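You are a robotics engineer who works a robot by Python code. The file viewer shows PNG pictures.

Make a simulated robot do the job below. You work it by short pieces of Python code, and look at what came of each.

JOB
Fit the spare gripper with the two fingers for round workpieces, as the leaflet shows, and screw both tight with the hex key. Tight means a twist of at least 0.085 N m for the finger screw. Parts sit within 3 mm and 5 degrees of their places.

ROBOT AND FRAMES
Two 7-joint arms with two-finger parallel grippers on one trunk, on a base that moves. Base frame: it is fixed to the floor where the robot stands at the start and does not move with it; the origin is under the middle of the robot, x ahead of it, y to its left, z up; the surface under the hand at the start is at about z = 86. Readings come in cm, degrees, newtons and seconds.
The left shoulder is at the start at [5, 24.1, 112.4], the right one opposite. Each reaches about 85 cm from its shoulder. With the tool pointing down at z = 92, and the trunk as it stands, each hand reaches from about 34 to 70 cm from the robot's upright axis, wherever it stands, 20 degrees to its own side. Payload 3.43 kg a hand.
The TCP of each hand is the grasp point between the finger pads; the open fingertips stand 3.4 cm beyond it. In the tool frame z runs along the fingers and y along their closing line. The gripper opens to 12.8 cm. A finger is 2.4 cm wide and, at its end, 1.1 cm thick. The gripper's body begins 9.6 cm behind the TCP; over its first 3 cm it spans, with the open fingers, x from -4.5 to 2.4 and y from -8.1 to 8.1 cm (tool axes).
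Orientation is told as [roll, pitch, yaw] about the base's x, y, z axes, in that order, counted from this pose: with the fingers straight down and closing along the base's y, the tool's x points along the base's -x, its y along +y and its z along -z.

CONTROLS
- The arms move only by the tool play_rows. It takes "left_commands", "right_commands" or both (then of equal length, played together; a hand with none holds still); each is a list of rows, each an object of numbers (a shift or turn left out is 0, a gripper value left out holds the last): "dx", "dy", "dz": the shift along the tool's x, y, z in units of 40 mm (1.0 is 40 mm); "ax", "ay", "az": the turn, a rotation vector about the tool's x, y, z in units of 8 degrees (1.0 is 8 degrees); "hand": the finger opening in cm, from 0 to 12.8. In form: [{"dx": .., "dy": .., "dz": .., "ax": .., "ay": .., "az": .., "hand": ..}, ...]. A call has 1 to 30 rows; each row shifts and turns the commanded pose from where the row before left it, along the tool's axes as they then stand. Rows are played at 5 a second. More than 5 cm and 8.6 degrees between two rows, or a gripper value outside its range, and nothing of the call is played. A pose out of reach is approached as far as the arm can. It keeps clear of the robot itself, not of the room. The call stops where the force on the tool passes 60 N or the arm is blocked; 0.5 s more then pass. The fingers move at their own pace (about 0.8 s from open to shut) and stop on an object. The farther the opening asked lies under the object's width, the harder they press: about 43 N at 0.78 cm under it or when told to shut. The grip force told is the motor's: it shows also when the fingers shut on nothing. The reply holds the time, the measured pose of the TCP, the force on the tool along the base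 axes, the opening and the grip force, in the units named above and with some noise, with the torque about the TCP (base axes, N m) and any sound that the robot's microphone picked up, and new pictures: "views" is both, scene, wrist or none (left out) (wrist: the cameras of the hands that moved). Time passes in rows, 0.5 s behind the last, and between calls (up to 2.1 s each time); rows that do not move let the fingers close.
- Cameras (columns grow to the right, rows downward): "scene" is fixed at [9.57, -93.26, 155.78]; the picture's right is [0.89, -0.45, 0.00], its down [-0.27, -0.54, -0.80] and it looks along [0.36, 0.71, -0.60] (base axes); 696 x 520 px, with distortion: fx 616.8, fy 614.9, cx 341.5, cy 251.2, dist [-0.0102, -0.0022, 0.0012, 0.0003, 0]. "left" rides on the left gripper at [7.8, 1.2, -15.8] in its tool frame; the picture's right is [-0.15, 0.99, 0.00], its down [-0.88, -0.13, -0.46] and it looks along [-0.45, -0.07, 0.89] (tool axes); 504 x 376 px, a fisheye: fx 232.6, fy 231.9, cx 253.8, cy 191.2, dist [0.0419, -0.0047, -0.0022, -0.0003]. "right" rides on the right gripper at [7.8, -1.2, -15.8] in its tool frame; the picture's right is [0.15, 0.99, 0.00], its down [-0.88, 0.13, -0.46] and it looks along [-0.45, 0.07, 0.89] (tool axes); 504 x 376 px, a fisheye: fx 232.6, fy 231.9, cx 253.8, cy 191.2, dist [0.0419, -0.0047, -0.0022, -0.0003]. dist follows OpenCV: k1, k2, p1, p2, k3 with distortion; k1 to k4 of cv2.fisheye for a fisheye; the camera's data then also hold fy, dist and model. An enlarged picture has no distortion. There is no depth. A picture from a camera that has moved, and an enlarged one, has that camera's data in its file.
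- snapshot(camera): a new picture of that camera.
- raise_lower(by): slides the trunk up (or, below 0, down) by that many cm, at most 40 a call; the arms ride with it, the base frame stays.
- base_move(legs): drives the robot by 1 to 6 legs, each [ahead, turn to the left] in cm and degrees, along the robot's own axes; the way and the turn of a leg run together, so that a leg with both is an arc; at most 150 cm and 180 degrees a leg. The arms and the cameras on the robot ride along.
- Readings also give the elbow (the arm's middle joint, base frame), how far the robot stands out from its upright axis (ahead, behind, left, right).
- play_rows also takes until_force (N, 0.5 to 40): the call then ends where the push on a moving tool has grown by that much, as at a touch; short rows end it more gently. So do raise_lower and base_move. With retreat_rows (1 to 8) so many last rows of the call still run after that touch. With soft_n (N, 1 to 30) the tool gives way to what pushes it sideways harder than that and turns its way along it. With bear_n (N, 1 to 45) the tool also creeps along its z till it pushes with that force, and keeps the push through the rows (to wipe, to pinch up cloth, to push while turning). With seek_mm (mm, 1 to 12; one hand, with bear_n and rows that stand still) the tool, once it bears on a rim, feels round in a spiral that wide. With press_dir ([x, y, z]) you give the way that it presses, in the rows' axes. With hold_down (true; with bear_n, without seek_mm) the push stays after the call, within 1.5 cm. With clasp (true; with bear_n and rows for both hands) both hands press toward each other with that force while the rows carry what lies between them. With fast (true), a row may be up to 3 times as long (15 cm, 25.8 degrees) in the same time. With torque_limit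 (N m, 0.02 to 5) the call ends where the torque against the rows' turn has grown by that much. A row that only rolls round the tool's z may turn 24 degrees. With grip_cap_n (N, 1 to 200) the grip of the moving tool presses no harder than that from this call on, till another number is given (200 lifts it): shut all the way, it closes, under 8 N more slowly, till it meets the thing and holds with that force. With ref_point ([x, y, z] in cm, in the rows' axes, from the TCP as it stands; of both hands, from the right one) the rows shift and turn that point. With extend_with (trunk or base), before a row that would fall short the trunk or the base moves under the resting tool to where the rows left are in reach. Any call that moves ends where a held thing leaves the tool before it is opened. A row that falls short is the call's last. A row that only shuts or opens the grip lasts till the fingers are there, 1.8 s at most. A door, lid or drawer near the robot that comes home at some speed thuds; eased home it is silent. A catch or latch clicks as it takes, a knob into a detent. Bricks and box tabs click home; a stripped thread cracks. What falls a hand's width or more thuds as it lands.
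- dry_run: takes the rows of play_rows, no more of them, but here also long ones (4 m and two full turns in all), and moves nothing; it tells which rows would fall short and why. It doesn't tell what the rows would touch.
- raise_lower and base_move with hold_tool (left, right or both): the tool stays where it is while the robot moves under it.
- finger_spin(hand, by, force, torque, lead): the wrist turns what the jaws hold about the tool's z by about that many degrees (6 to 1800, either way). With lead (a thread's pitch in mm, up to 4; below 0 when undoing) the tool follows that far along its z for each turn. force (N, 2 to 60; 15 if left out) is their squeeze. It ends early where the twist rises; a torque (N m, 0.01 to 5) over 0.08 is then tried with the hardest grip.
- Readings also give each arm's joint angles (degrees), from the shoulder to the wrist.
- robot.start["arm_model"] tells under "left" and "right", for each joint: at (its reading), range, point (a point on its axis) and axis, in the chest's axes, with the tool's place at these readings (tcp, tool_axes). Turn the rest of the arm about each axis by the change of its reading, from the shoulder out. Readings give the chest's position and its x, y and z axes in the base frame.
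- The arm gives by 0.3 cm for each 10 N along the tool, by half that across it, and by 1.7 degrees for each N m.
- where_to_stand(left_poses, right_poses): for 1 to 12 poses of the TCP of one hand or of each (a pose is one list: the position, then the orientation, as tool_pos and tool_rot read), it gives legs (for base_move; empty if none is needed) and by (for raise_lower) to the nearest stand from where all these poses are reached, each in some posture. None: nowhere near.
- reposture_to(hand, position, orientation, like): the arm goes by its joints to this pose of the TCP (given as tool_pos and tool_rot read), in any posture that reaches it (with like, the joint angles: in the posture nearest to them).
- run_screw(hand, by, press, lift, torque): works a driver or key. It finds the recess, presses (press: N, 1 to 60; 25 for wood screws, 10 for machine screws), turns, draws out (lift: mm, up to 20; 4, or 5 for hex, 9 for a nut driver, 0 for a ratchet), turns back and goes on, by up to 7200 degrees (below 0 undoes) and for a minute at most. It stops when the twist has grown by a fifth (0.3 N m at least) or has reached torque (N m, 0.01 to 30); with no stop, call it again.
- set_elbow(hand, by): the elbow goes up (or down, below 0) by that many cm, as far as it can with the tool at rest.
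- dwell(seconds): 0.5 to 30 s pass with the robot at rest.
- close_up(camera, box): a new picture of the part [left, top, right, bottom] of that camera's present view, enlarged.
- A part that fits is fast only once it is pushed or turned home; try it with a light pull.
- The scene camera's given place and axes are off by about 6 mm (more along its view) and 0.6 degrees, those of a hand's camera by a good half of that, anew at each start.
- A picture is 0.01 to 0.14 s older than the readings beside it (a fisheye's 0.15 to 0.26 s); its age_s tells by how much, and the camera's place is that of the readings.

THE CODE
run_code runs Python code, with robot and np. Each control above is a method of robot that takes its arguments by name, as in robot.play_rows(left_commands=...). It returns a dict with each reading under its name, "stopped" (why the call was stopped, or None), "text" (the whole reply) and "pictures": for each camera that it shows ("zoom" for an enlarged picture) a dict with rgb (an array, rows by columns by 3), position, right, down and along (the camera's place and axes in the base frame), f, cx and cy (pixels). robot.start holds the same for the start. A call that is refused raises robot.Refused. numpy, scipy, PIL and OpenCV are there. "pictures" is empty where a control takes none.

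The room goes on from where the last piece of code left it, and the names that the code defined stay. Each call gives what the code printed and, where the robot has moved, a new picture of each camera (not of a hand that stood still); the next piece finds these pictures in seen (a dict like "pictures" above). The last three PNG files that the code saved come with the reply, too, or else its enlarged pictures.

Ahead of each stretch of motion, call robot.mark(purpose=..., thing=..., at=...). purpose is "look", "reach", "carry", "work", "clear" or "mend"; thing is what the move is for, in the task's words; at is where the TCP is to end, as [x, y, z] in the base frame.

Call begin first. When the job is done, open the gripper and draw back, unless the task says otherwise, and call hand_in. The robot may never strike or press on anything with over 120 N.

Request:
begin()

```text
The code runs in /workdir/runs/start0.
time: 0.0
left_tool_pos: [30.44, -0.16, 118.82]
left_tool_rot: [0.0, 0.0, -0.1]
left_contact_force: [0.2, 0.1, 0.6]
left_wrist_torque: [0.05, -0.03, 0.02]
left_width: 12.81
left_grasp_force: 0.0
left_joint angles: [129.4, 11.0, -77.3, 89.2, -49.6, 107.1, -90.9]
left_elbow: [28.32, 27.94, 132.39]
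right_tool_pos: [36.78, -35.03, 118.31]
right_tool_rot: [0.1, -0.1, 0.0]
right_contact_force: [0.1, 0.1, -0.1]
right_wrist_torque: [0.02, -0.01, 0.0]
right_width: 12.78
right_grasp_force: 0.1
right_joint angles: [-9.3, 132.3, 34.0, 93.4, -45.6, 103.6, -154.4]
right_elbow: [10.17, -46.23, 133.5]
trunk travel left (down, up): [-29.5, 10.6]
robot x, y, heading: [-0.46, -0.12, -0.0]
stands out: [41.3, 28.0, 34.1, 53.6]
chest position: [0.06, 0.02, 112.34]
chest axes: [[1.0, 0.0, 0.0], [0.0, 1.0, 0.0], [0.0, 0.0, 1.0]]
at 0 s; pictures: scene, right, left
```

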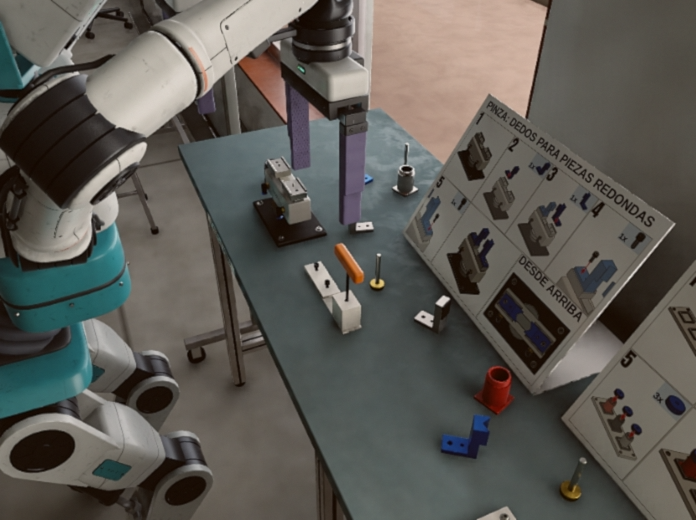

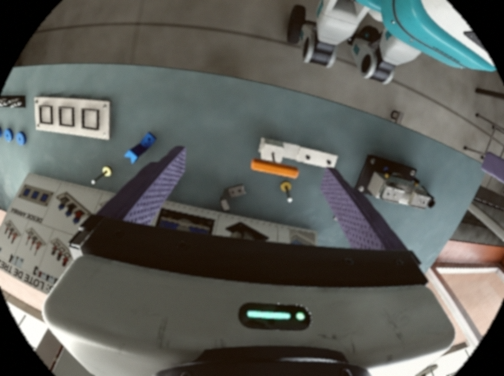

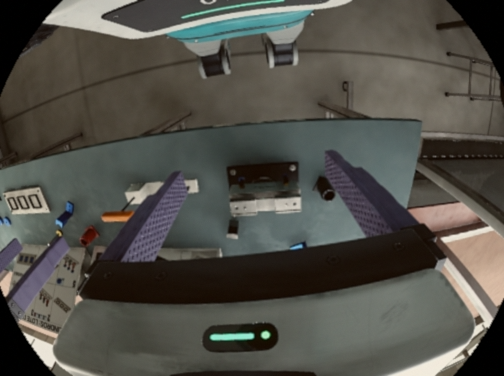

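```python
from PIL import Image
def sv(p,name):
    Image.fromarray(p['rgb']).save(name)
def zoom(cam,box,name=None):
    r=robot.close_up(camera=cam,box=box)
    p=r['pictures']['zoom']
    if name: sv(p,name)
    return p
p=zoom('scene',[400,80,680,400],'a.png'); print({k:(v if k!='rgb' else v.shape) for k,v in p.items()})
p=zoom('scene',[440,100,600,260],'b.png')
p=zoom('scene',[235,130,435,280],'c.png')
print(robot.start.keys())
print(robot.start['arm_model'])
```

```text
{'position': array([  9.57, -93.26, 155.78]), 'right': array([ 0.8916, -0.4529,  0.    ]), 'down': array([-0.2736, -0.5387, -0.7969]), 'along': array([ 0.3609,  0.7105, -0.6042]), 'f': 989.9, 'cx': 108.1, 'cy': 277.3, 'age_s': 0.046, 'rgb': (517, 696, 3)}
dict_keys(['stopped', 'text', 'time', 'left_tool_pos', 'left_tool_rot', 'left_contact_force', 'left_wrist_torque', 'left_width', 'left_grasp_force', 'left_joint angles', 'left_elbow', 'right_tool_pos', 'right_tool_rot', 'right_contact_force', 'right_wrist_torque', 'right_width', 'right_grasp_force', 'right_joint angles', 'right_elbow', 'trunk travel left (down, up)', 'robot x, y, heading', 'stands out', 'chest position', 'chest axes', 'pictures', 'arm_model'])
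{'left': {'at': [129.36, 10.98, -77.35, 89.24, -49.64, 107.14, -90.85], 'range': [[-66.0, 170.0], [-23.0, 147.0], [-147.0, 147.0], [2.0, 144.0], [-164.0, 164.0], [-115.0, 115.0], [-172.0, 172.0]], 'point': [[5.0, 17.67, 0.0], [5.0, 24.11, 0.0], [12.06, 25.89, 5.79], [28.54, 28.1, 19.87], [30.2, 19.34, 23.95], [30.5, -0.15, 29.97], [30.5, -0.15, 24.47]], 'axis': [[0.0, -1.0, 0.0], [-0.6342, 0.0, 0.7732], [-0.759, -0.1905, -0.6226], [0.651, -0.215, -0.728], [-0.0148, 0.9553, -0.2954], [0.9999, 0.0156, 0.0001], [-0.0001, 0.0007, 1.0]], 'slides': [False, False, False, False, False, False, False], 'tcp': [30.51, -0.16, 6.37], 'tool_axes': [[-1.0, -0.0007, -0.0001], [-0.0007, 1.0, -0.0007], [0.0001, -0.0007, -1.0]]}, 'right': {'at': [-9.26, 132.35, 34.03, 93.38, -45.58, 103.59, -154.38], 'range': [[-66.0, 170.0], [-23.0, 147.0], [-147.0, 147.0], [2.0, 144.0], [-164.0, 164.0], [-115.0, 115.0], [-172.0, 172.0]], 'point': [[5.0, -17.68, 0.0], [5.0, -24.12, 0.0], [6.01, -30.99, 6.18], [10.13, -46.27, 21.16], [18.87, -43.67, 24.78], [36.75, -35.1, 29.57], [36.75, -35.1, 24.07]], 'axis': [[0.0, -1.0, 0.0], [-0.987, 0.0, 0.1609], [0.1084, -0.7391, 0.6649], [-0.4538, 0.5583, 0.6946], [0.8766, 0.4199, 0.2351], [-0.4322, 0.9018, 0.0005], [-0.0001, 0.0005, -1.0]], 'slides': [False, False, False, False, False, False, False], 'tcp': [36.74, -35.09, 5.97], 'tool_axes': [[-1.0, 0.0003, 0.0001], [0.0003, 1.0, 0.0005], [-0.0001, 0.0005, -1.0]]}}
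at 0 s; pictures: a.png, b.png, c.png
```

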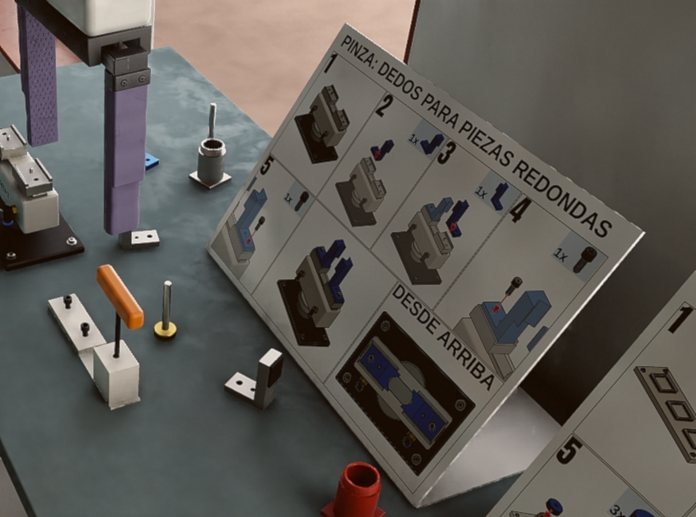

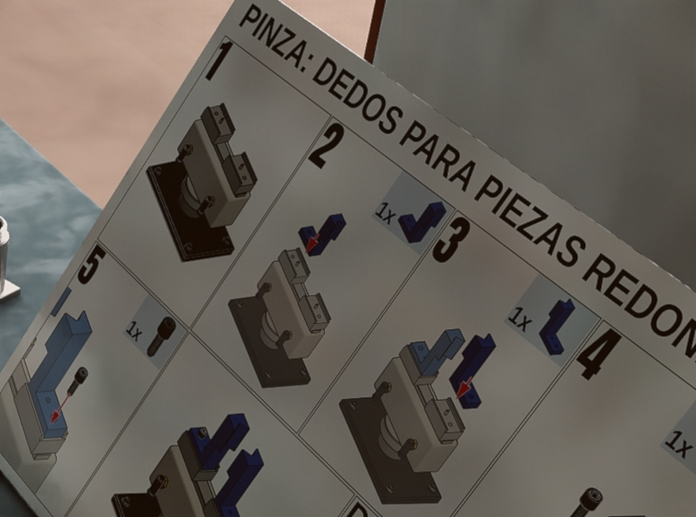

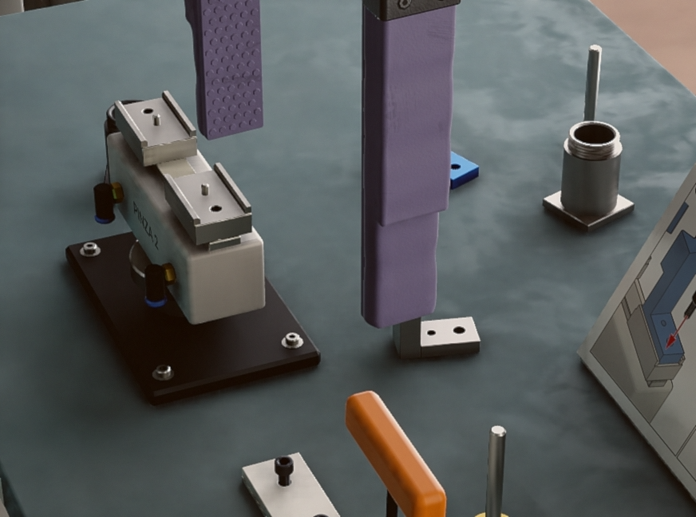

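```python
def zb(cam,box,name,g=0.6):
    p=zoom(cam,box)
    a=(255*(p['rgb']/255.)**g).astype(np.uint8)
    Image.fromarray(a).resize((int(a.shape[1]*1.5),int(a.shape[0]*1.5)),Image.LANCZOS).save(name)
    return p
p=zb('scene',[470,255,610,380],'a.png')
p=zb('scene',[535,195,660,320],'b.png')
p=zb('scene',[400,175,520,305],'c.png')
```

```text
at 0 s; pictures: a.png, b.png, c.png
```

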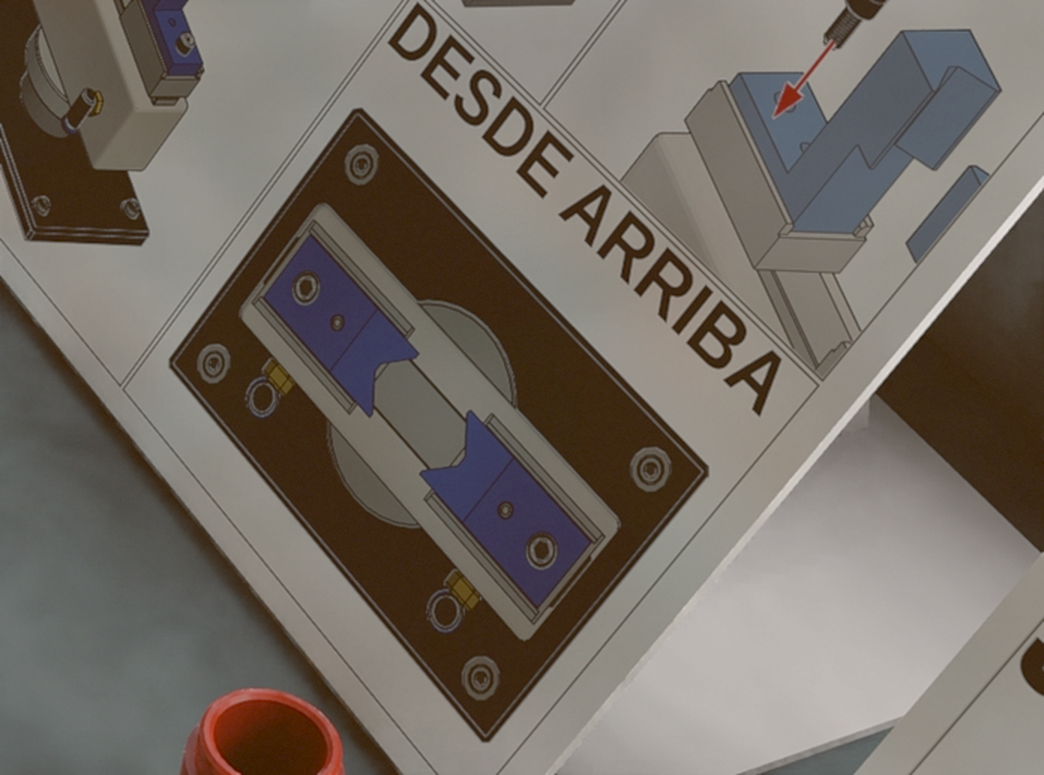

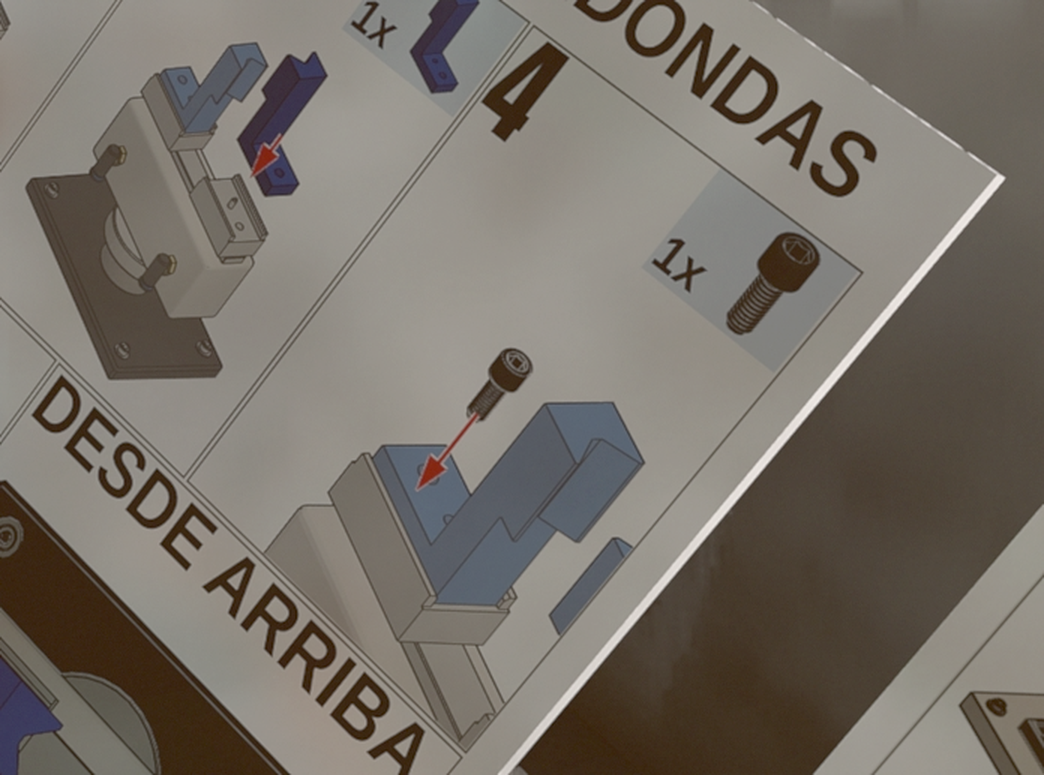

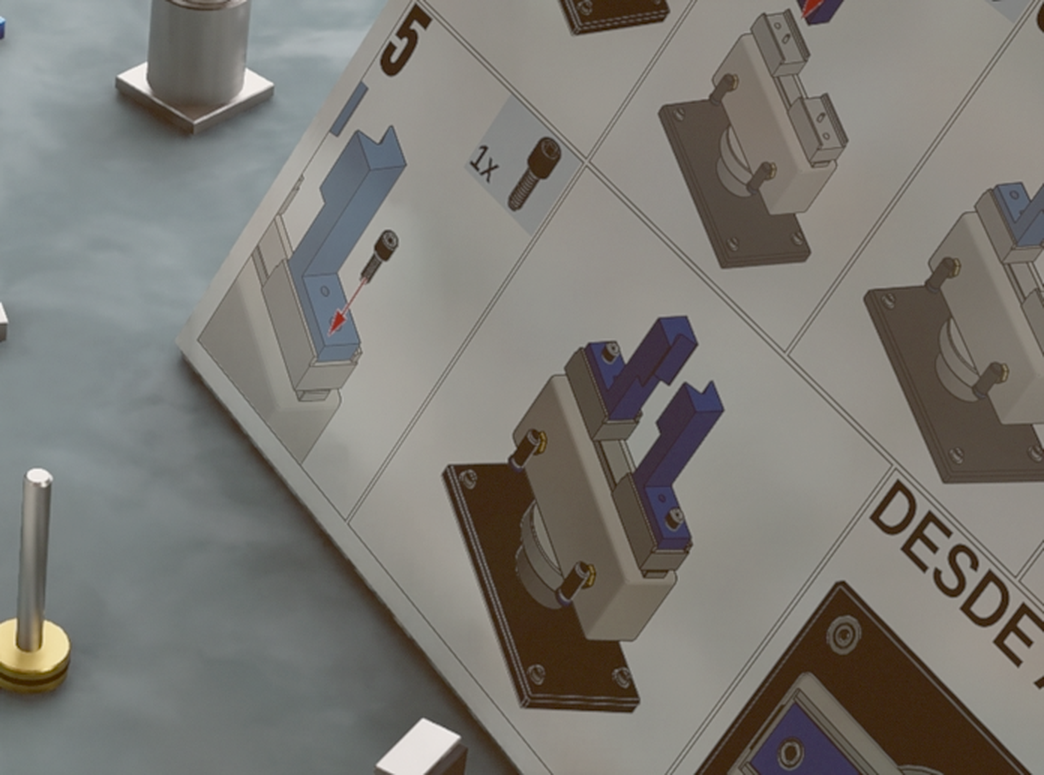

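```python
Z={}
Z['s_blueR']=zb('scene',[410,385,526,472],'a.png',0.8)
Z['s_key']=zb('scene',[280,235,416,337],'b.png',0.8)
Z['s_grip']=zb('scene',[230,150,360,250],'c.png',0.8)
```

```text
at 0 s; pictures: a.png, b.png, c.png
```

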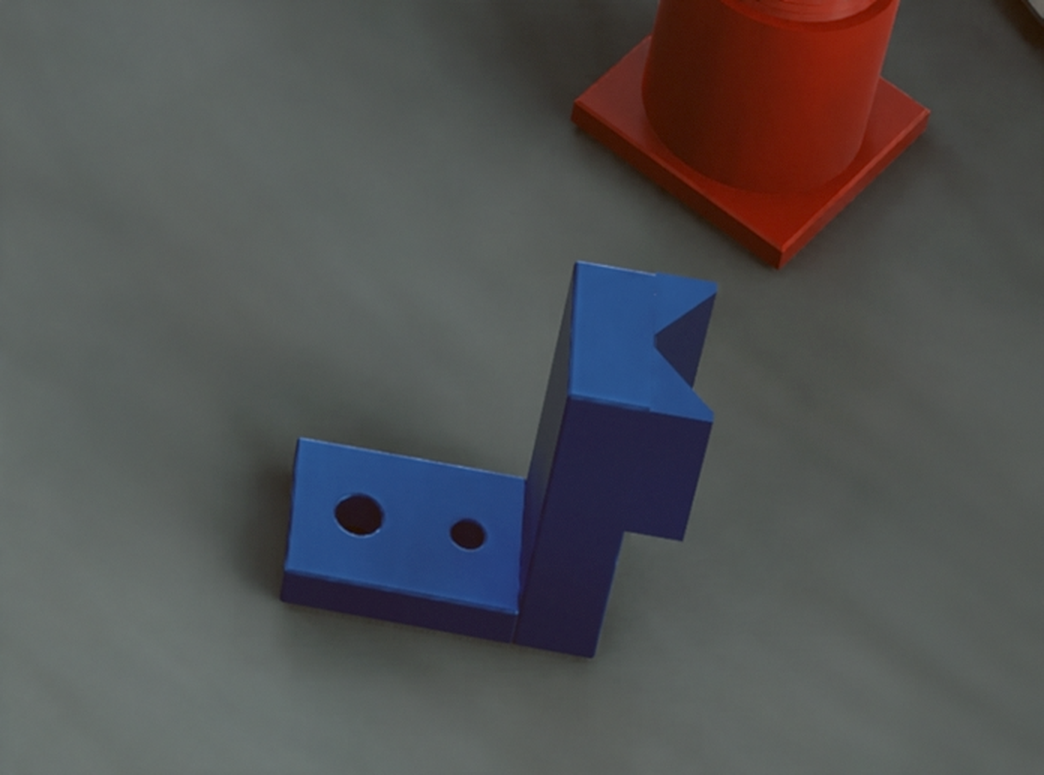

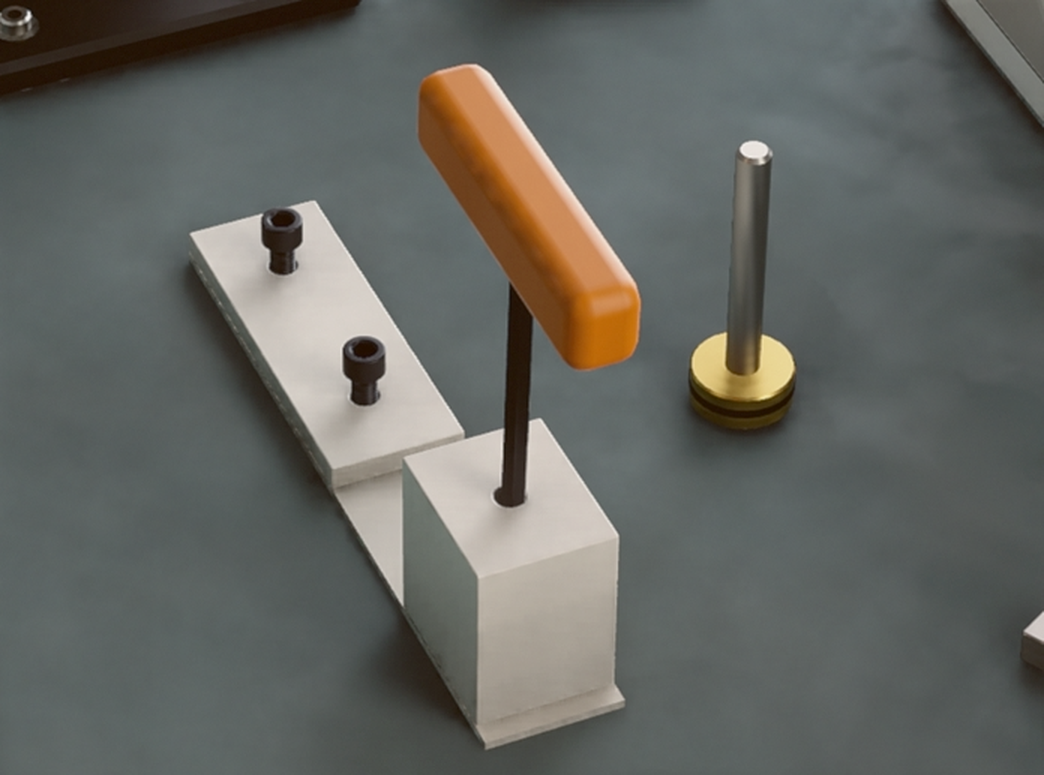

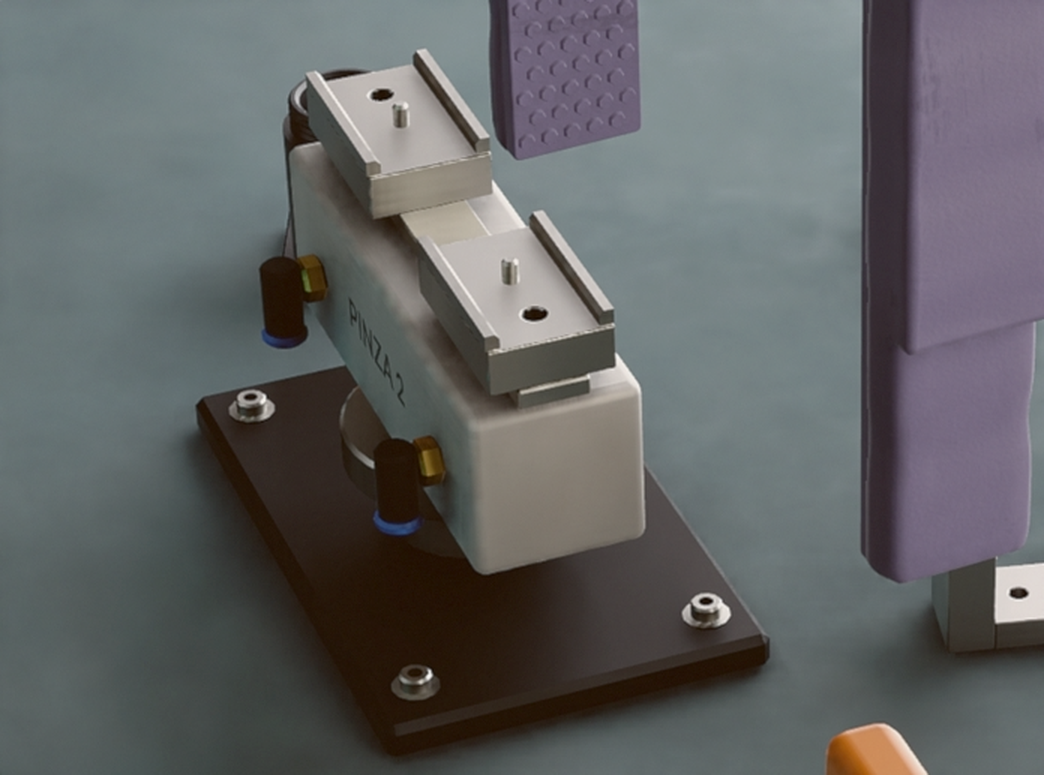

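```python
Z['l_grip']=zb('left',[200,150,350,262],'a.png',0.8)
Z['r_blue']=zb('right',[90,110,190,185],'b.png',0.8)
Z['r_key']=zb('right',[215,115,355,220],'c.png',0.8)
for k,p in Z.items(): print(k,{k:(v if k!='rgb' else v.shape) for k,v in p.items()})
```

```text
s_blueR {'position': array([  9.57, -93.26, 155.78]), 'right': array([ 0.8916, -0.4529,  0.    ]), 'down': array([-0.2736, -0.5387, -0.7969]), 'along': array([ 0.3609,  0.7105, -0.6042]), 'f': 3647.5, 'cx': -400.6, 'cy': -793.6, 'age_s': 0.046, 'rgb': (517, 696, 3)}
s_key {'position': array([  9.57, -93.26, 155.78]), 'right': array([ 0.8916, -0.4529,  0.    ]), 'down': array([-0.2736, -0.5387, -0.7969]), 'along': array([ 0.3609,  0.7105, -0.6042]), 'f': 3117.5, 'cx': 315.0, 'cy': 82.3, 'age_s': 0.046, 'rgb': (517, 696, 3)}
s_grip {'position': array([  9.57, -93.26, 155.78]), 'right': array([ 0.8916, -0.4529,  0.    ]), 'down': array([-0.2736, -0.5387, -0.7969]), 'along': array([ 0.3609,  0.7105, -0.6042]), 'f': 3174.8, 'cx': 587.7, 'cy': 523.2, 'age_s': 0.046, 'rgb': (517, 696, 3)}
l_grip {'position': array([ 22.79,   1.  , 134.54]), 'right': array([ 0.1452,  0.9894, -0.0015]), 'down': array([ 0.8802, -0.1285,  0.4569]), 'along': array([ 0.4519, -0.0676, -0.8895]), 'f': 729.9, 'cx': 176.3, 'cy': 199.8, 'age_s': 0.221, 'rgb': (504, 504, 3)}
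r_blue {'position': array([ 29.04, -36.17, 134.28]), 'right': array([-1.464e-01,  9.893e-01,  4.000e-04]), 'down': array([0.8801, 0.1301, 0.4565]), 'along': array([ 0.4515,  0.0672, -0.8897]), 'f': 860.1, 'cx': 745.0, 'cy': 448.9, 'age_s': 0.164, 'rgb': (504, 504, 3)}
r_key {'position': array([ 29.04, -36.17, 134.28]), 'right': array([-1.464e-01,  9.893e-01,  4.000e-04]), 'down': array([0.8801, 0.1301, 0.4565]), 'along': array([ 0.4515,  0.0672, -0.8897]), 'f': 774.3, 'cx': 134.3, 'cy': 340.0, 'age_s': 0.164, 'rgb': (504, 504, 3)}
at 0 s; pictures: a.png, b.png, c.png
```

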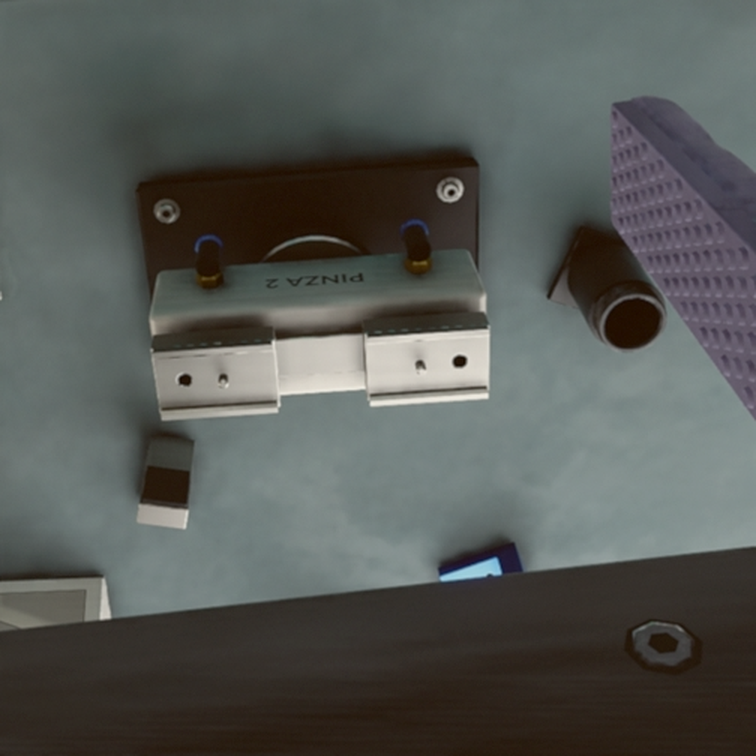

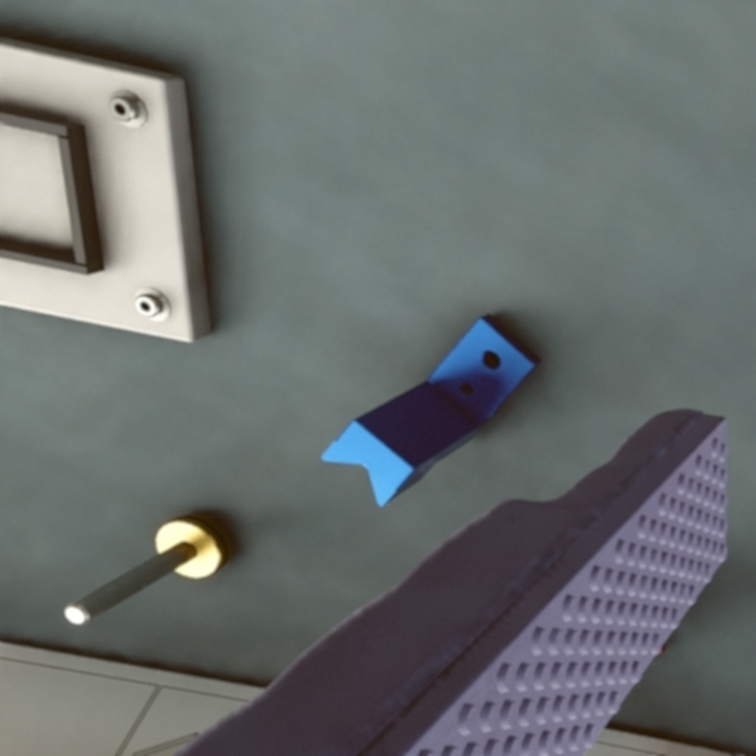

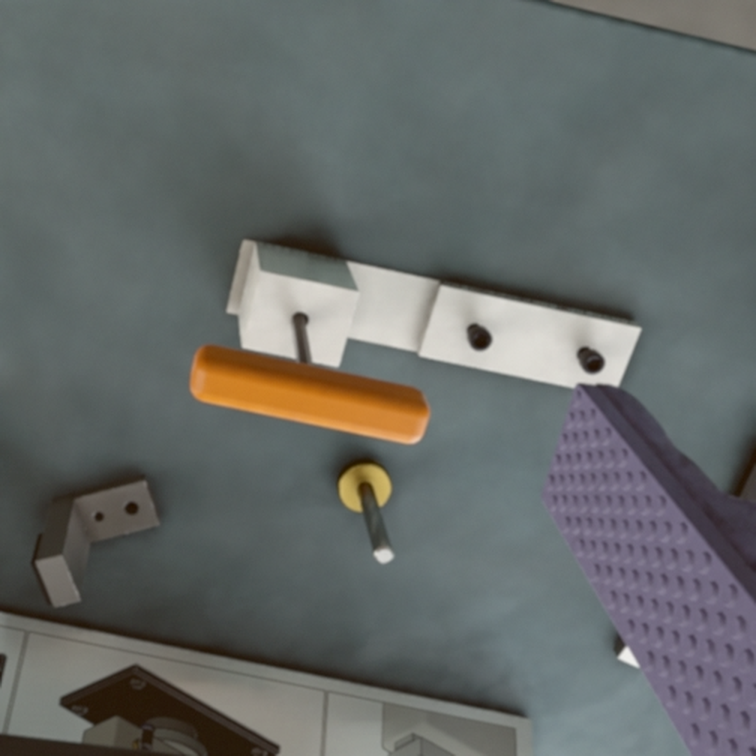

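```python
from scipy.spatial.transform import Rotation as Rot
np.set_printoptions(precision=3,suppress=True)
def ray(p,uv,s=1.5):
    u=(uv[0]+.5)/s-.5; v=(uv[1]+.5)/s-.5
    d=np.array(p['right'])*(u-p['cx'])/p['f']+np.array(p['down'])*(v-p['cy'])/p['f']+np.array(p['along'])
    return np.array(p['position'],float),d/np.linalg.norm(d)
def tri(*rays):
    A=np.zeros((3,3));b=np.zeros(3)
    for o,d in rays:
        M=np.eye(3)-np.outer(d,d);A+=M;b+=M@o
    x=np.linalg.solve(A,b)
    return x,[round(float(np.linalg.norm(np.cross(x-o,d))),3) for o,d in rays]
def onz(r,z):
    o,d=r; return o+d*(z-o[2])/d[2]
def proj(p,X,s=1.5):
    d=np.array(X)-np.array(p['position'])
    z=d@np.array(p['along'])
    u=p['cx']+p['f']*(d@np.array(p['right']))/z; v=p['cy']+p['f']*(d@np.array(p['down']))/z
    return np.array([(u+.5)*s-.5,(v+.5)*s-.5]).T
for n,a,ua,b,ub in [('holeL','s_grip',(381,94),'l_grip',(459.5,361)),('holeR','s_grip',(534,314),'l_grip',(185,379)),
  ('pinL','s_grip',(401,106),'l_grip',(421,369)),('pinR','s_grip',(510,263),'l_grip',(223,383)),
  ('bolt1','s_grip',(251,397),'l_grip',(451,191)),('bolt2','s_grip',(415,673),'l_grip',(166,212)),
  ('scr1','s_key',(282,217),'r_key',(593,363)),('scr2','s_key',(364,346),'r_key',(479,339)),('keyhole','s_key',(511,497),'r_key',(300,319)),
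  ('c1','s_key',(191,234),'r_key',(641,327)),('c2','s_key',(479,577),'r_key',(259,270)),('rod','s_key',(754,150),'r_key',(384,555)),
  ('bh1','s_blueR',(359,514),'r_blue',(491,359)),('bh2','s_blueR',(468,534),'r_blue',(467,388)),
  ('bt1','s_blueR',(578,262),'r_blue',(413,468)),('bt2','s_blueR',(570,396),'r_blue',(357,419)),('bt3','s_blueR',(717,284),'r_blue',(381,505)),('bt4','s_blueR',(713,419),'r_blue',(321,458)),
  ('bf1','s_blueR',(301,438),'r_blue',(534,364)),('bf2','s_blueR',(286,569),'r_blue',(482,318))]:
    print(n,*tri(ray(Z[a],ua),ray(Z[b],ub)))
Z['s_blueL']=zb('scene',[320,130,436,217],'a.png',0.8)
print(onz(ray(Z['l_grip'],(470,572)),91))
```

```text
holeL [45.44   5.295 98.031] [0.338, 0.338]
holeR [44.873 -5.435 97.715] [0.322, 0.322]
pinL [45.35   3.758 98.46 ] [0.363, 0.363]
pinR [44.956 -3.91  98.244] [0.323, 0.323]
bolt1 [41.762  6.448 89.66 ] [0.281, 0.281]
bolt2 [41.071 -6.189 89.277] [0.27, 0.27]
scr1 [ 42.358 -18.914  91.601] [0.226, 0.226]
scr2 [ 42.15  -23.463  91.342] [0.24, 0.24]
keyhole [ 41.958 -30.653  92.788] [0.263, 0.263]
c1 [ 41.021 -16.928  90.216] [0.195, 0.195]
c2 [ 40.334 -32.467  92.795] [0.239, 0.239]
rod [ 49.988 -26.085  95.561] [0.372, 0.372]
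bh1 [ 43.423 -56.652  88.416] [0.266, 0.266]
bh2 [ 44.644 -57.614  88.354] [0.277, 0.277]
bt1 [ 46.01  -57.302  93.314] [0.302, 0.302]
bt2 [ 44.624 -59.004  93.191] [0.302, 0.302]
bt3 [ 47.495 -58.494  93.317] [0.309, 0.309]
bt4 [ 46.083 -60.262  93.312] [0.283, 0.283]
bf1 [ 43.412 -55.17   88.384] [0.288, 0.288]
bf2 [ 42.013 -56.893  88.333] [0.256, 0.256]
[61.932  5.824 91.   ]
at 0 s; pictures: a.png
```

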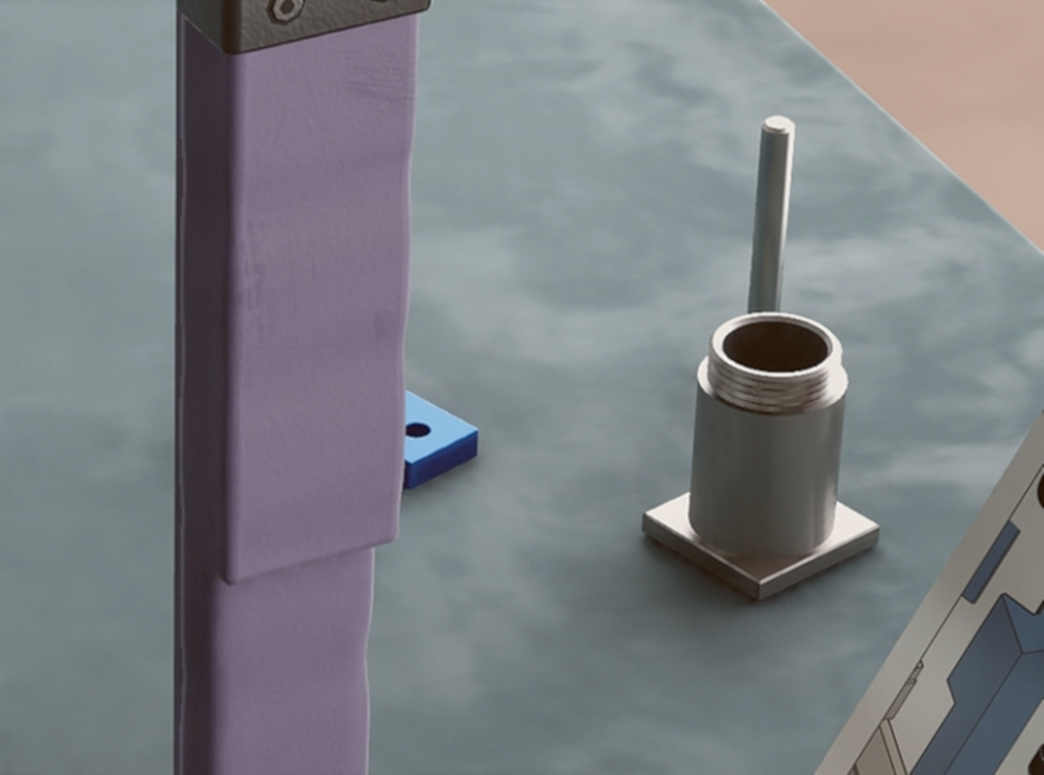

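```python
for i in range(3):
    r=robot.snapshot(camera='right'); print(r['text']); p=r['pictures']['right']; print({k:(v if k!='rgb' else v.shape) for k,v in p.items()})
R0=np.diag([-1.,1,-1])
def Rof(rpy): return Rot.from_euler('xyz',rpy,degrees=True).as_matrix()@R0
def rpyof(R): return Rot.from_matrix(R@R0.T).as_euler('xyz',degrees=True)
ST=dict(robot.start)
def upd(r):
    for k,v in r.items():
        if k not in('pictures',): ST[k]=v
    return r
def pose(h): return np.array(ST[h+'_tool_pos'],float),Rof(ST[h+'_tool_rot'])
def rows_from(poses,p,R,hands=None):
    rows=[]
    for i,(q,Q) in enumerate(poses):
        d=R.T@(np.array(q)-p)/4.0; a=np.degrees(Rot.from_matrix(R.T@Q).as_rotvec())/8
        row=dict(dx=float(d[0]),dy=float(d[1]),dz=float(d[2]),ax=float(a[0]),ay=float(a[1]),az=float(a[2]))
        if hands is not None and hands[i] is not None: row['hand']=float(hands[i])
        rows.append(row); p=np.array(q);R=Q
    return rows
def path(h,pts,rpy=None,n=None,hand=None,vmax=3.5,wmax=7.5,rot_span=(0,1),hand_span=(0,1),start=None,rnd=3.0):
    """smooth path through pts (corners rounded), turning and opening on the way"""
    p0,Ra=start if start is not None else pose(h)
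    P=[p0]+[np.array(q,float) for q in pts]
    dense=[P[0]]
    for i in range(1,len(P)-1):
        a,b,c=P[i-1],P[i],P[i+1]
        la,lc=np.linalg.norm(b-a),np.linalg.norm(c-b)
        s=b+(a-b)/la*min(rnd,la/2); e=b+(c-b)/lc*min(rnd,lc/2)
        for t in np.linspace(0,1,12): dense.append((1-t)**2*s+2*t*(1-t)*b+t*t*e)
    dense.append(P[-1]); dense=np.array(dense)
    S=np.r_[0,np.cumsum(np.linalg.norm(np.diff(dense,axis=0),axis=1))]; L=S[-1]
    e0=rpyof(Ra); e1=e0 if rpy is None else np.array(rpy,float)
    ang=np.linalg.norm(e1-e0)
    if n is None: n=int(max(2,np.ceil(1.35*L/vmax),np.ceil(1.35*ang/wmax/(rot_span[1]-rot_span[0]))))
    t=(np.arange(n)+.5)/n; v=np.minimum(1,np.minimum(t,1-t)/0.25); s=np.cumsum(v)/v.sum()
    poses=[];hands=[]
    w0=ST[h+'_width']
    for si in s:
        q=np.array([np.interp(si*L,S,dense[:,k]) for k in range(3)])
        u=np.clip((si-rot_span[0])/(rot_span[1]-rot_span[0]),0,1)
        poses.append((q,Rof(e0+(e1-e0)*u)))
        hands.append(None if hand is None or si<hand_span[0] else hand)
    return rows_from(poses,p0,Ra,hands)
def show(r,hs=('left','right')):
    print('t',r.get('time'),'stopped:',r.get('stopped'))
    for h in hs:
        print(h,*[f"{k}={r.get(h+'_'+k)}" for k in('tool_pos','tool_rot','contact_force','wrist_torque','width','grasp_force','joint angles','elbow')])
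    print('chest',r.get('chest position'),[l for l in r['text'].split('\n') if 'sound' in l or 'heard' in l])
rows=path('right',[[45.3,-58.2,101]],[0,0,-38.5],hand=5.5)
print(len(rows)); print(robot.dry_run(right_commands=rows)['text'])
print(robot.where_to_stand(right_poses=[[45.3,-58.2,93,0,0,-38.5],[45,2.5,104,0,0,-93],[45,5.3,112,0,0,-93],[42,-19,93,0,0,-93],[42,-30.6,100,0,0,-93]],left_poses=[[63,8,93,0,0,100],[45,-2.5,104,0,0,87]])['text'])
```

```text
taken
{'position': array([ 29.04, -36.17, 134.28]), 'right': array([-0.146,  0.989,  0.   ]), 'down': array([0.88 , 0.13 , 0.457]), 'along': array([ 0.452,  0.067, -0.89 ]), 'f': 232.6, 'cx': 253.8, 'cy': 191.2, 'fy': 231.9, 'dist': array([ 0.042, -0.005, -0.002, -0.   ]), 'model': 'fisheye', 'age_s': 0.164, 'rgb': (376, 504, 3)}
taken
{'position': array([ 29.04, -36.17, 134.28]), 'right': array([-0.146,  0.989,  0.   ]), 'down': array([0.88 , 0.13 , 0.457]), 'along': array([ 0.452,  0.067, -0.89 ]), 'f': 232.6, 'cx': 253.8, 'cy': 191.2, 'fy': 231.9, 'dist': array([ 0.042, -0.005, -0.002, -0.   ]), 'model': 'fisheye', 'age_s': 0.164, 'rgb': (376, 504, 3)}
taken
{'position': array([ 29.04, -36.17, 134.28]), 'right': array([-0.146,  0.989,  0.   ]), 'down': array([0.88 , 0.13 , 0.457]), 'along': array([ 0.452,  0.067, -0.89 ]), 'f': 232.6, 'cx': 253.8, 'cy': 191.2, 'fy': 231.9, 'dist': array([ 0.042, -0.005, -0.002, -0.   ]), 'model': 'fisheye', 'age_s': 0.164, 'rgb': (376, 504, 3)}
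12
every row is in reach
legs: [[0.0, -45.0], [10.61, 0.0], [0.0, 45.0]]
by: 10.0
at 0 s; pictures: scene
```

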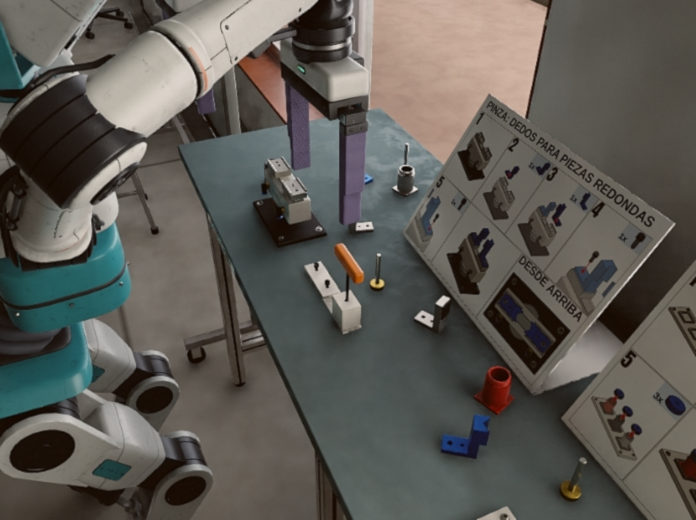

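```python
for h,ps in [('right',[[45.3,-58.2,93,0,0,-38.5],[45,2.5,104,0,0,-93],[45,5.3,112,0,0,-93],[45,5.3,101,0,0,-93],[45,-5.3,112,0,0,-93],[45,-2.5,104,0,0,-93],[45,-2.5,104,0,0,87],[42,-19,93,0,0,-93],[42,-30.6,100,0,0,-93]]),
  ('left',[[63,8,93,0,0,100],[63,8,93,0,0,-80],[45,-2.5,104,0,0,87],[45,2.5,104,0,0,-93],[45,2.5,104,0,0,87],[42,-19,93,0,0,87],[45,5.3,112,0,0,87],[45,-5.3,112,0,0,87],[42,-30.6,100,0,0,87]])]:
    for q in ps:
        print(h,q,robot.where_to_stand(**{h+'_poses':[q]})['text'].replace('\n',' '))
        rows=rows_from([(q[:3],Rof(q[3:]))],*pose(h))
        print('    ',robot.dry_run(**{h+'_commands':rows})['text'])
```

```text
right [45.3, -58.2, 93, 0, 0, -38.5] legs: [[0.0, -90.0], [7.5, 0.0], [0.0, 90.0]] by: 0.0
     every row is in reach
right [45, 2.5, 104, 0, 0, -93] legs: [] by: 10.0
     right hand would fall short: row 1 (row 1: joint 2 at its end (1 is at the shoulder); short by 17.4 cm and 39.0 degrees; another posture of the arm reaches the last pose; with extend_with the robot looks for a place from which the rows are in reach)
right [45, 5.3, 112, 0, 0, -93] legs: [[7.5, 0.0]] by: 10.0
     right hand would fall short: row 1 (row 1: joint 2 at its end (1 is at the shoulder); short by 20.7 cm and 46.0 degrees; another posture of the arm reaches the last pose; with extend_with the robot looks for a place from which the rows are in reach)
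right [45, 5.3, 101, 0, 0, -93] legs: [[0.0, -90.0], [-7.5, 0.0], [0.0, 90.0]] by: 0.0
     right hand would fall short: row 1 (row 1: joint 2 at its end (1 is at the shoulder); short by 20.2 cm and 42.0 degrees; another posture of the arm reaches the last pose; with extend_with the robot looks for a place from which the rows are in reach)
right [45, -5.3, 112, 0, 0, -93] legs: [] by: 10.0
     right hand would fall short: row 1 (row 1: joint 2 at its end (1 is at the shoulder); short by 10.6 cm and 30.0 degrees; another posture of the arm reaches the last pose; with extend_with the robot looks for a place from which the rows are in reach)
right [45, -2.5, 104, 0, 0, -93] legs: [] by: 0.0
     right hand would fall short: row 1 (row 1: joint 2 at its end (1 is at the shoulder); short by 12.2 cm and 30.0 degrees; another posture of the arm reaches the last pose; with extend_with the robot looks for a place from which the rows are in reach)
right [45, -2.5, 104, 0, 0, 87] legs: [] by: 0.0
     right hand would fall short: row 1 (row 1: joint 2, 7 at its end (1 is at the shoulder); short by 12.2 cm and 30.0 degrees; another posture of the arm reaches the last pose; with extend_with the robot looks for a place from which the rows are in reach)
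right [42, -19, 93, 0, 0, -93] legs: [] by: 0.0
     every row is in reach
right [42, -30.6, 100, 0, 0, -93] legs: [] by: 0.0
     every row is in reach
left [63, 8, 93, 0, 0, 100] legs: [[15.0, 0.0]] by: 0.0
     every row is in reach
left [63, 8, 93, 0, 0, -80] legs: [[15.0, 0.0]] by: 0.0
     left hand would fall short: row 1 (row 1: joint 7 at its end (1 is at the shoulder); short by 14.7 cm and 28.0 degrees; another posture of the arm reaches the last pose; with extend_with the robot looks for a place from which the rows are in reach)
left [45, -2.5, 104, 0, 0, 87] legs: [] by: 10.0
     every row is in reach
left [45, 2.5, 104, 0, 0, -93] legs: [] by: 0.0
     left hand would fall short: row 1 (row 1: joint 6, 7 at its end (1 is at the shoulder); short by 4.6 cm and 20.0 degrees; another posture of the arm reaches the last pose; with extend_with the robot looks for a place from which the rows are in reach)
left [45, 2.5, 104, 0, 0, 87] legs: [] by: 0.0
     every row is in reach
left [42, -19, 93, 0, 0, 87] legs: [[0.0, -45.0], [10.61, 0.0], [0.0, 45.0]] by: 0.0
     left hand would fall short: row 1 (row 1: the arm would meet the robot's body; short by 6.1 cm and 16.0 degrees; no clear posture reaches the last pose from here; it does with the tool turned by [-11.0, -10.0, 0.0] degrees about the base axes; with extend_with the robot looks for a place from which the rows are in reach)
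left [45, 5.3, 112, 0, 0, 87] legs: [] by: 10.0
     every row is in reach
left [45, -5.3, 112, 0, 0, 87] legs: [[0.0, -45.0], [10.61, 0.0], [0.0, 45.0]] by: 0.0
     every row is in reach
left [42, -30.6, 100, 0, 0, 87] legs: [[0.0, -63.4], [16.77, 0.0], [0.0, 48.4]] by: 0.0
     left hand would fall short: row 1 (row 1: the arm would meet the robot's body; short by 35.6 cm and 82.0 degrees; no clear posture reaches the last pose from here; with extend_with the robot looks for a place from which the rows are in reach)
at 0 s; pictures: scene
```

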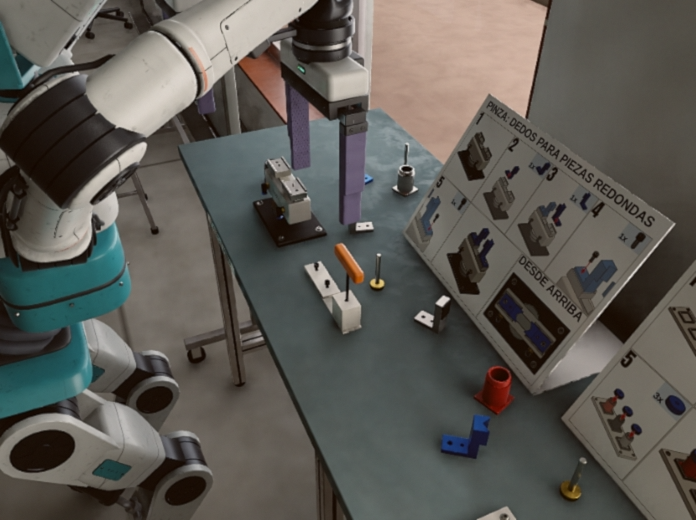

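```python
from scipy.optimize import least_squares
AM=robot.start['arm_model']
def fk(h,q,chest=np.array([0,0,112.34]),full=False):
    m=AM[h]; R=np.eye(3); t=np.zeros(3); pts=[]
    for i in range(7):
        a=np.array(m['axis'][i]);a=a/np.linalg.norm(a); c=np.array(m['point'][i])
        pts.append(R@c+t+chest)
        Ri=Rot.from_rotvec(a*np.radians(q[i]-m['at'][i])).as_matrix()
        t=t+R@(c-Ri@c); R=R@Ri
    p=R@np.array(m['tcp'])+t+chest; T=R@np.array(m['tool_axes']).T
    return (p,T,np.array(pts)) if full else (p,T)
def ik(h,p,R,q0,cz=112.34,w=0.0):
    rg=np.array(AM[h]['range']); ch=np.array([0,0,cz])
    def f(q):
        a,T=fk(h,q,ch)
        mg=np.minimum(q-rg[:,0],rg[:,1]-q)
        return np.r_[(a-p)*3,np.degrees(Rot.from_matrix(R.T@T).as_rotvec())*2,0.5*np.exp(-mg[:6]/12),w*(q-q0)]
    s=least_squares(f,np.clip(q0,rg[:,0]+.1,rg[:,1]-.1),bounds=(rg[:,0],rg[:,1]),max_nfev=80)
    q=s.x; return q,np.linalg.norm(s.fun[:6]),np.minimum(q-rg[:,0],rg[:,1]-q).min()
for cz in(112.34,122.3):
  print('cz',cz)
  for t in [[36.8,-35,118,0,0,0],[45.3,-58.2,105,0,0,-38.5],[45.3,-58.2,93,0,0,-38.5],[43,-40,112,0,0,-60],[45,2.5,104,0,0,-93],[45,5.3,112,0,0,-93],[45,5.3,101,0,0,-93],[45,-5.3,112,0,0,-93],[42,-19,93,0,0,-93],[42,-30.6,100,0,0,-93],[42,-30.6,112,0,0,-93]]:
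    out=[]
    for q0 in ([-9,132,34,93,-45,103,-100],[130,20,77,89,50,100,-100],[130,20,-77,89,-50,100,-100]):
        q,e,m=ik('right',np.array(t[:3]),Rof(t[3:]),np.array(q0,float),cz)
        out.append(f"{np.round(q).astype(int)} e{e:.1f} m{m:.0f}")
    print(t[:3],' | '.join(out))
```

```text
cz 112.34
[36.8, -35, 118] [  -8  133   32   94  -45  102 -155] e0.0 m13 | [127 -23  82  85  56 115 108] e12.0 m0 | [ 161   55 -129   94  -53  110 -148] e0.0 m5
[45.3, -58.2, 105] [ -34  125   23   58  -58   92 -156] e0.0 m16 | [ 148   21  147   69   -1   71 -172] e18.2 m0 | [ 133   64 -126   58  -77  102 -152] e0.0 m13
[45.3, -58.2, 93] [ -41  120   17   67  -58   75 -153] e0.0 m19 | [ 140   22  147   79    1   54 -172] e22.6 m0 | [ 113   72 -114   67  -83   91 -148] e0.0 m24
[43, -40, 112] [ -22  129   34   86  -54   97 -102] e0.0 m18 | [ 149  -12  131   86   31   82 -167] e0.0 m5 | [ 148   57 -129   86  -62  104  -98] e0.0 m11
[45, 2.5, 104] [-66 147  87 106 -68  84 -13] e37.4 m0 | [110 -23 147   2  46 114 -62] e36.6 m0 | [ 123    4 -108   76  -54   85  -21] e0.0 m27
[45, 5.3, 112] [-59 147  90 103 -62  88 -14] e47.3 m0 | [118 -23 147   2  51 115 -60] e32.5 m0 | [ 131   -5 -109   60  -44   94  -28] e0.0 m18
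[45, 5.3, 101] [-66 147  83 109 -70  79 -12] e43.7 m0 | [106 -23 147   2  47 110 -62] e41.0 m0 | [ 117    0 -104   74  -60   85  -18] e0.0 m23
[45, -5.3, 112] [-59 147  90  97 -62  97 -20] e23.1 m0 | [124 -23 147  16  44 115 -72] e31.2 m0 | [ 137   13 -115   78  -44   90  -32] e0.0 m25
[42, -19, 93] [-55 140  55 112 -69  71 -27] e0.0 m7 | [ 136  -23  147  101   51   64 -131] e28.8 m0 | [ 113   45 -110  112  -76   81  -24] e0.0 m32
[42, -30.6, 100] [-39 125  46 108 -64  83 -47] e0.0 m22 | [ 149  -23  147  108   40   62 -130] e0.0 m0 | [ 129   60 -117  108  -70   91  -43] e0.0 m24
[42, -30.6, 112] [-30 131  50  95 -54  98 -52] e0.0 m16 | [ 158  -22  143   95   31   81 -124] e0.0 m1 | [ 147   50 -124   95  -56  100  -50] e0.0 m15
cz 122.3
[36.8, -35, 118] [ -12  124   29  109  -54   92 -148] e0.0 m23 | [103 -23  69 102  71 115  95] e15.7 m0 | [ 150   66 -125  109  -63  103 -141] e0.0 m12
[45.3, -58.2, 105] [ -39  120   19   67  -59   79 -153] e0.0 m19 | [ 142   22  147   79    0   56 -172] e21.4 m0 | [ 117   71 -116   67  -82   93 -148] e0.0 m22
[45.3, -58.2, 93] [ -53  126    8   67  -44   57 -159] e0.0 m13 | [  83   35  147    2   34   88 -172] e25.8 m0 | [  91   73 -102   67  -85   79 -148] e0.0 m24
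[43, -40, 112] [-29 121  33  97 -63  87 -97] e0.0 m26 | [ 143  -13  134   97   37   67 -172] e0.0 m0 | [ 134   66 -122   97  -73   97  -93] e0.0 m18
[45, 2.5, 104] [-66 147  74 111 -73  71 -13] e37.9 m0 | [ 97 -23 147   2  42 104 -64] e42.1 m0 | [ 109    6 -104   83  -70   81  -14] e0.0 m29
[45, 5.3, 112] [-66 147  85 108 -69  80 -12] e43.8 m0 | [107 -23 147   2  47 111 -62] e40.3 m0 | [ 119    0 -104   73  -58   86  -18] e0.0 m23
[45, 5.3, 101] [-66 147  71 113 -74  66 -12] e45.9 m0 | [ 93 -23 147   2  42 100 -64] e44.7 m0 | [ 102    1 -101   79  -76   82  -12] e0.0 m24
[45, -5.3, 112] [-66 147  84 103 -69  88 -17] e18.6 m0 | [107 -23 147   2  41 114 -64] e38.9 m0 | [ 124   17 -110   89  -58   82  -23] e0.0 m33
[42, -19, 93] [-63 145  45 111 -77  56 -23] e0.0 m2 | [ 121  -23  147  100   63   54 -139] e28.6 m0 | [  94   45 -106  111  -92   77  -21] e0.0 m33
[42, -30.6, 100] [-46 128  35 112 -71  66 -44] e0.0 m19 | [ 136  -23  147  111   53   50 -140] e0.8 m0 | [ 109   63 -110  112  -84   84  -40] e0.0 m31
[42, -30.6, 112] [-38 126  48 106 -63  86 -47] e0.0 m21 | [ 151  -23  146  106   38   65 -129] e0.0 m0 | [ 132   58 -119  106  -68   93  -44] e0.0 m22
at 0 s; pictures: none, as the robot has not moved
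```

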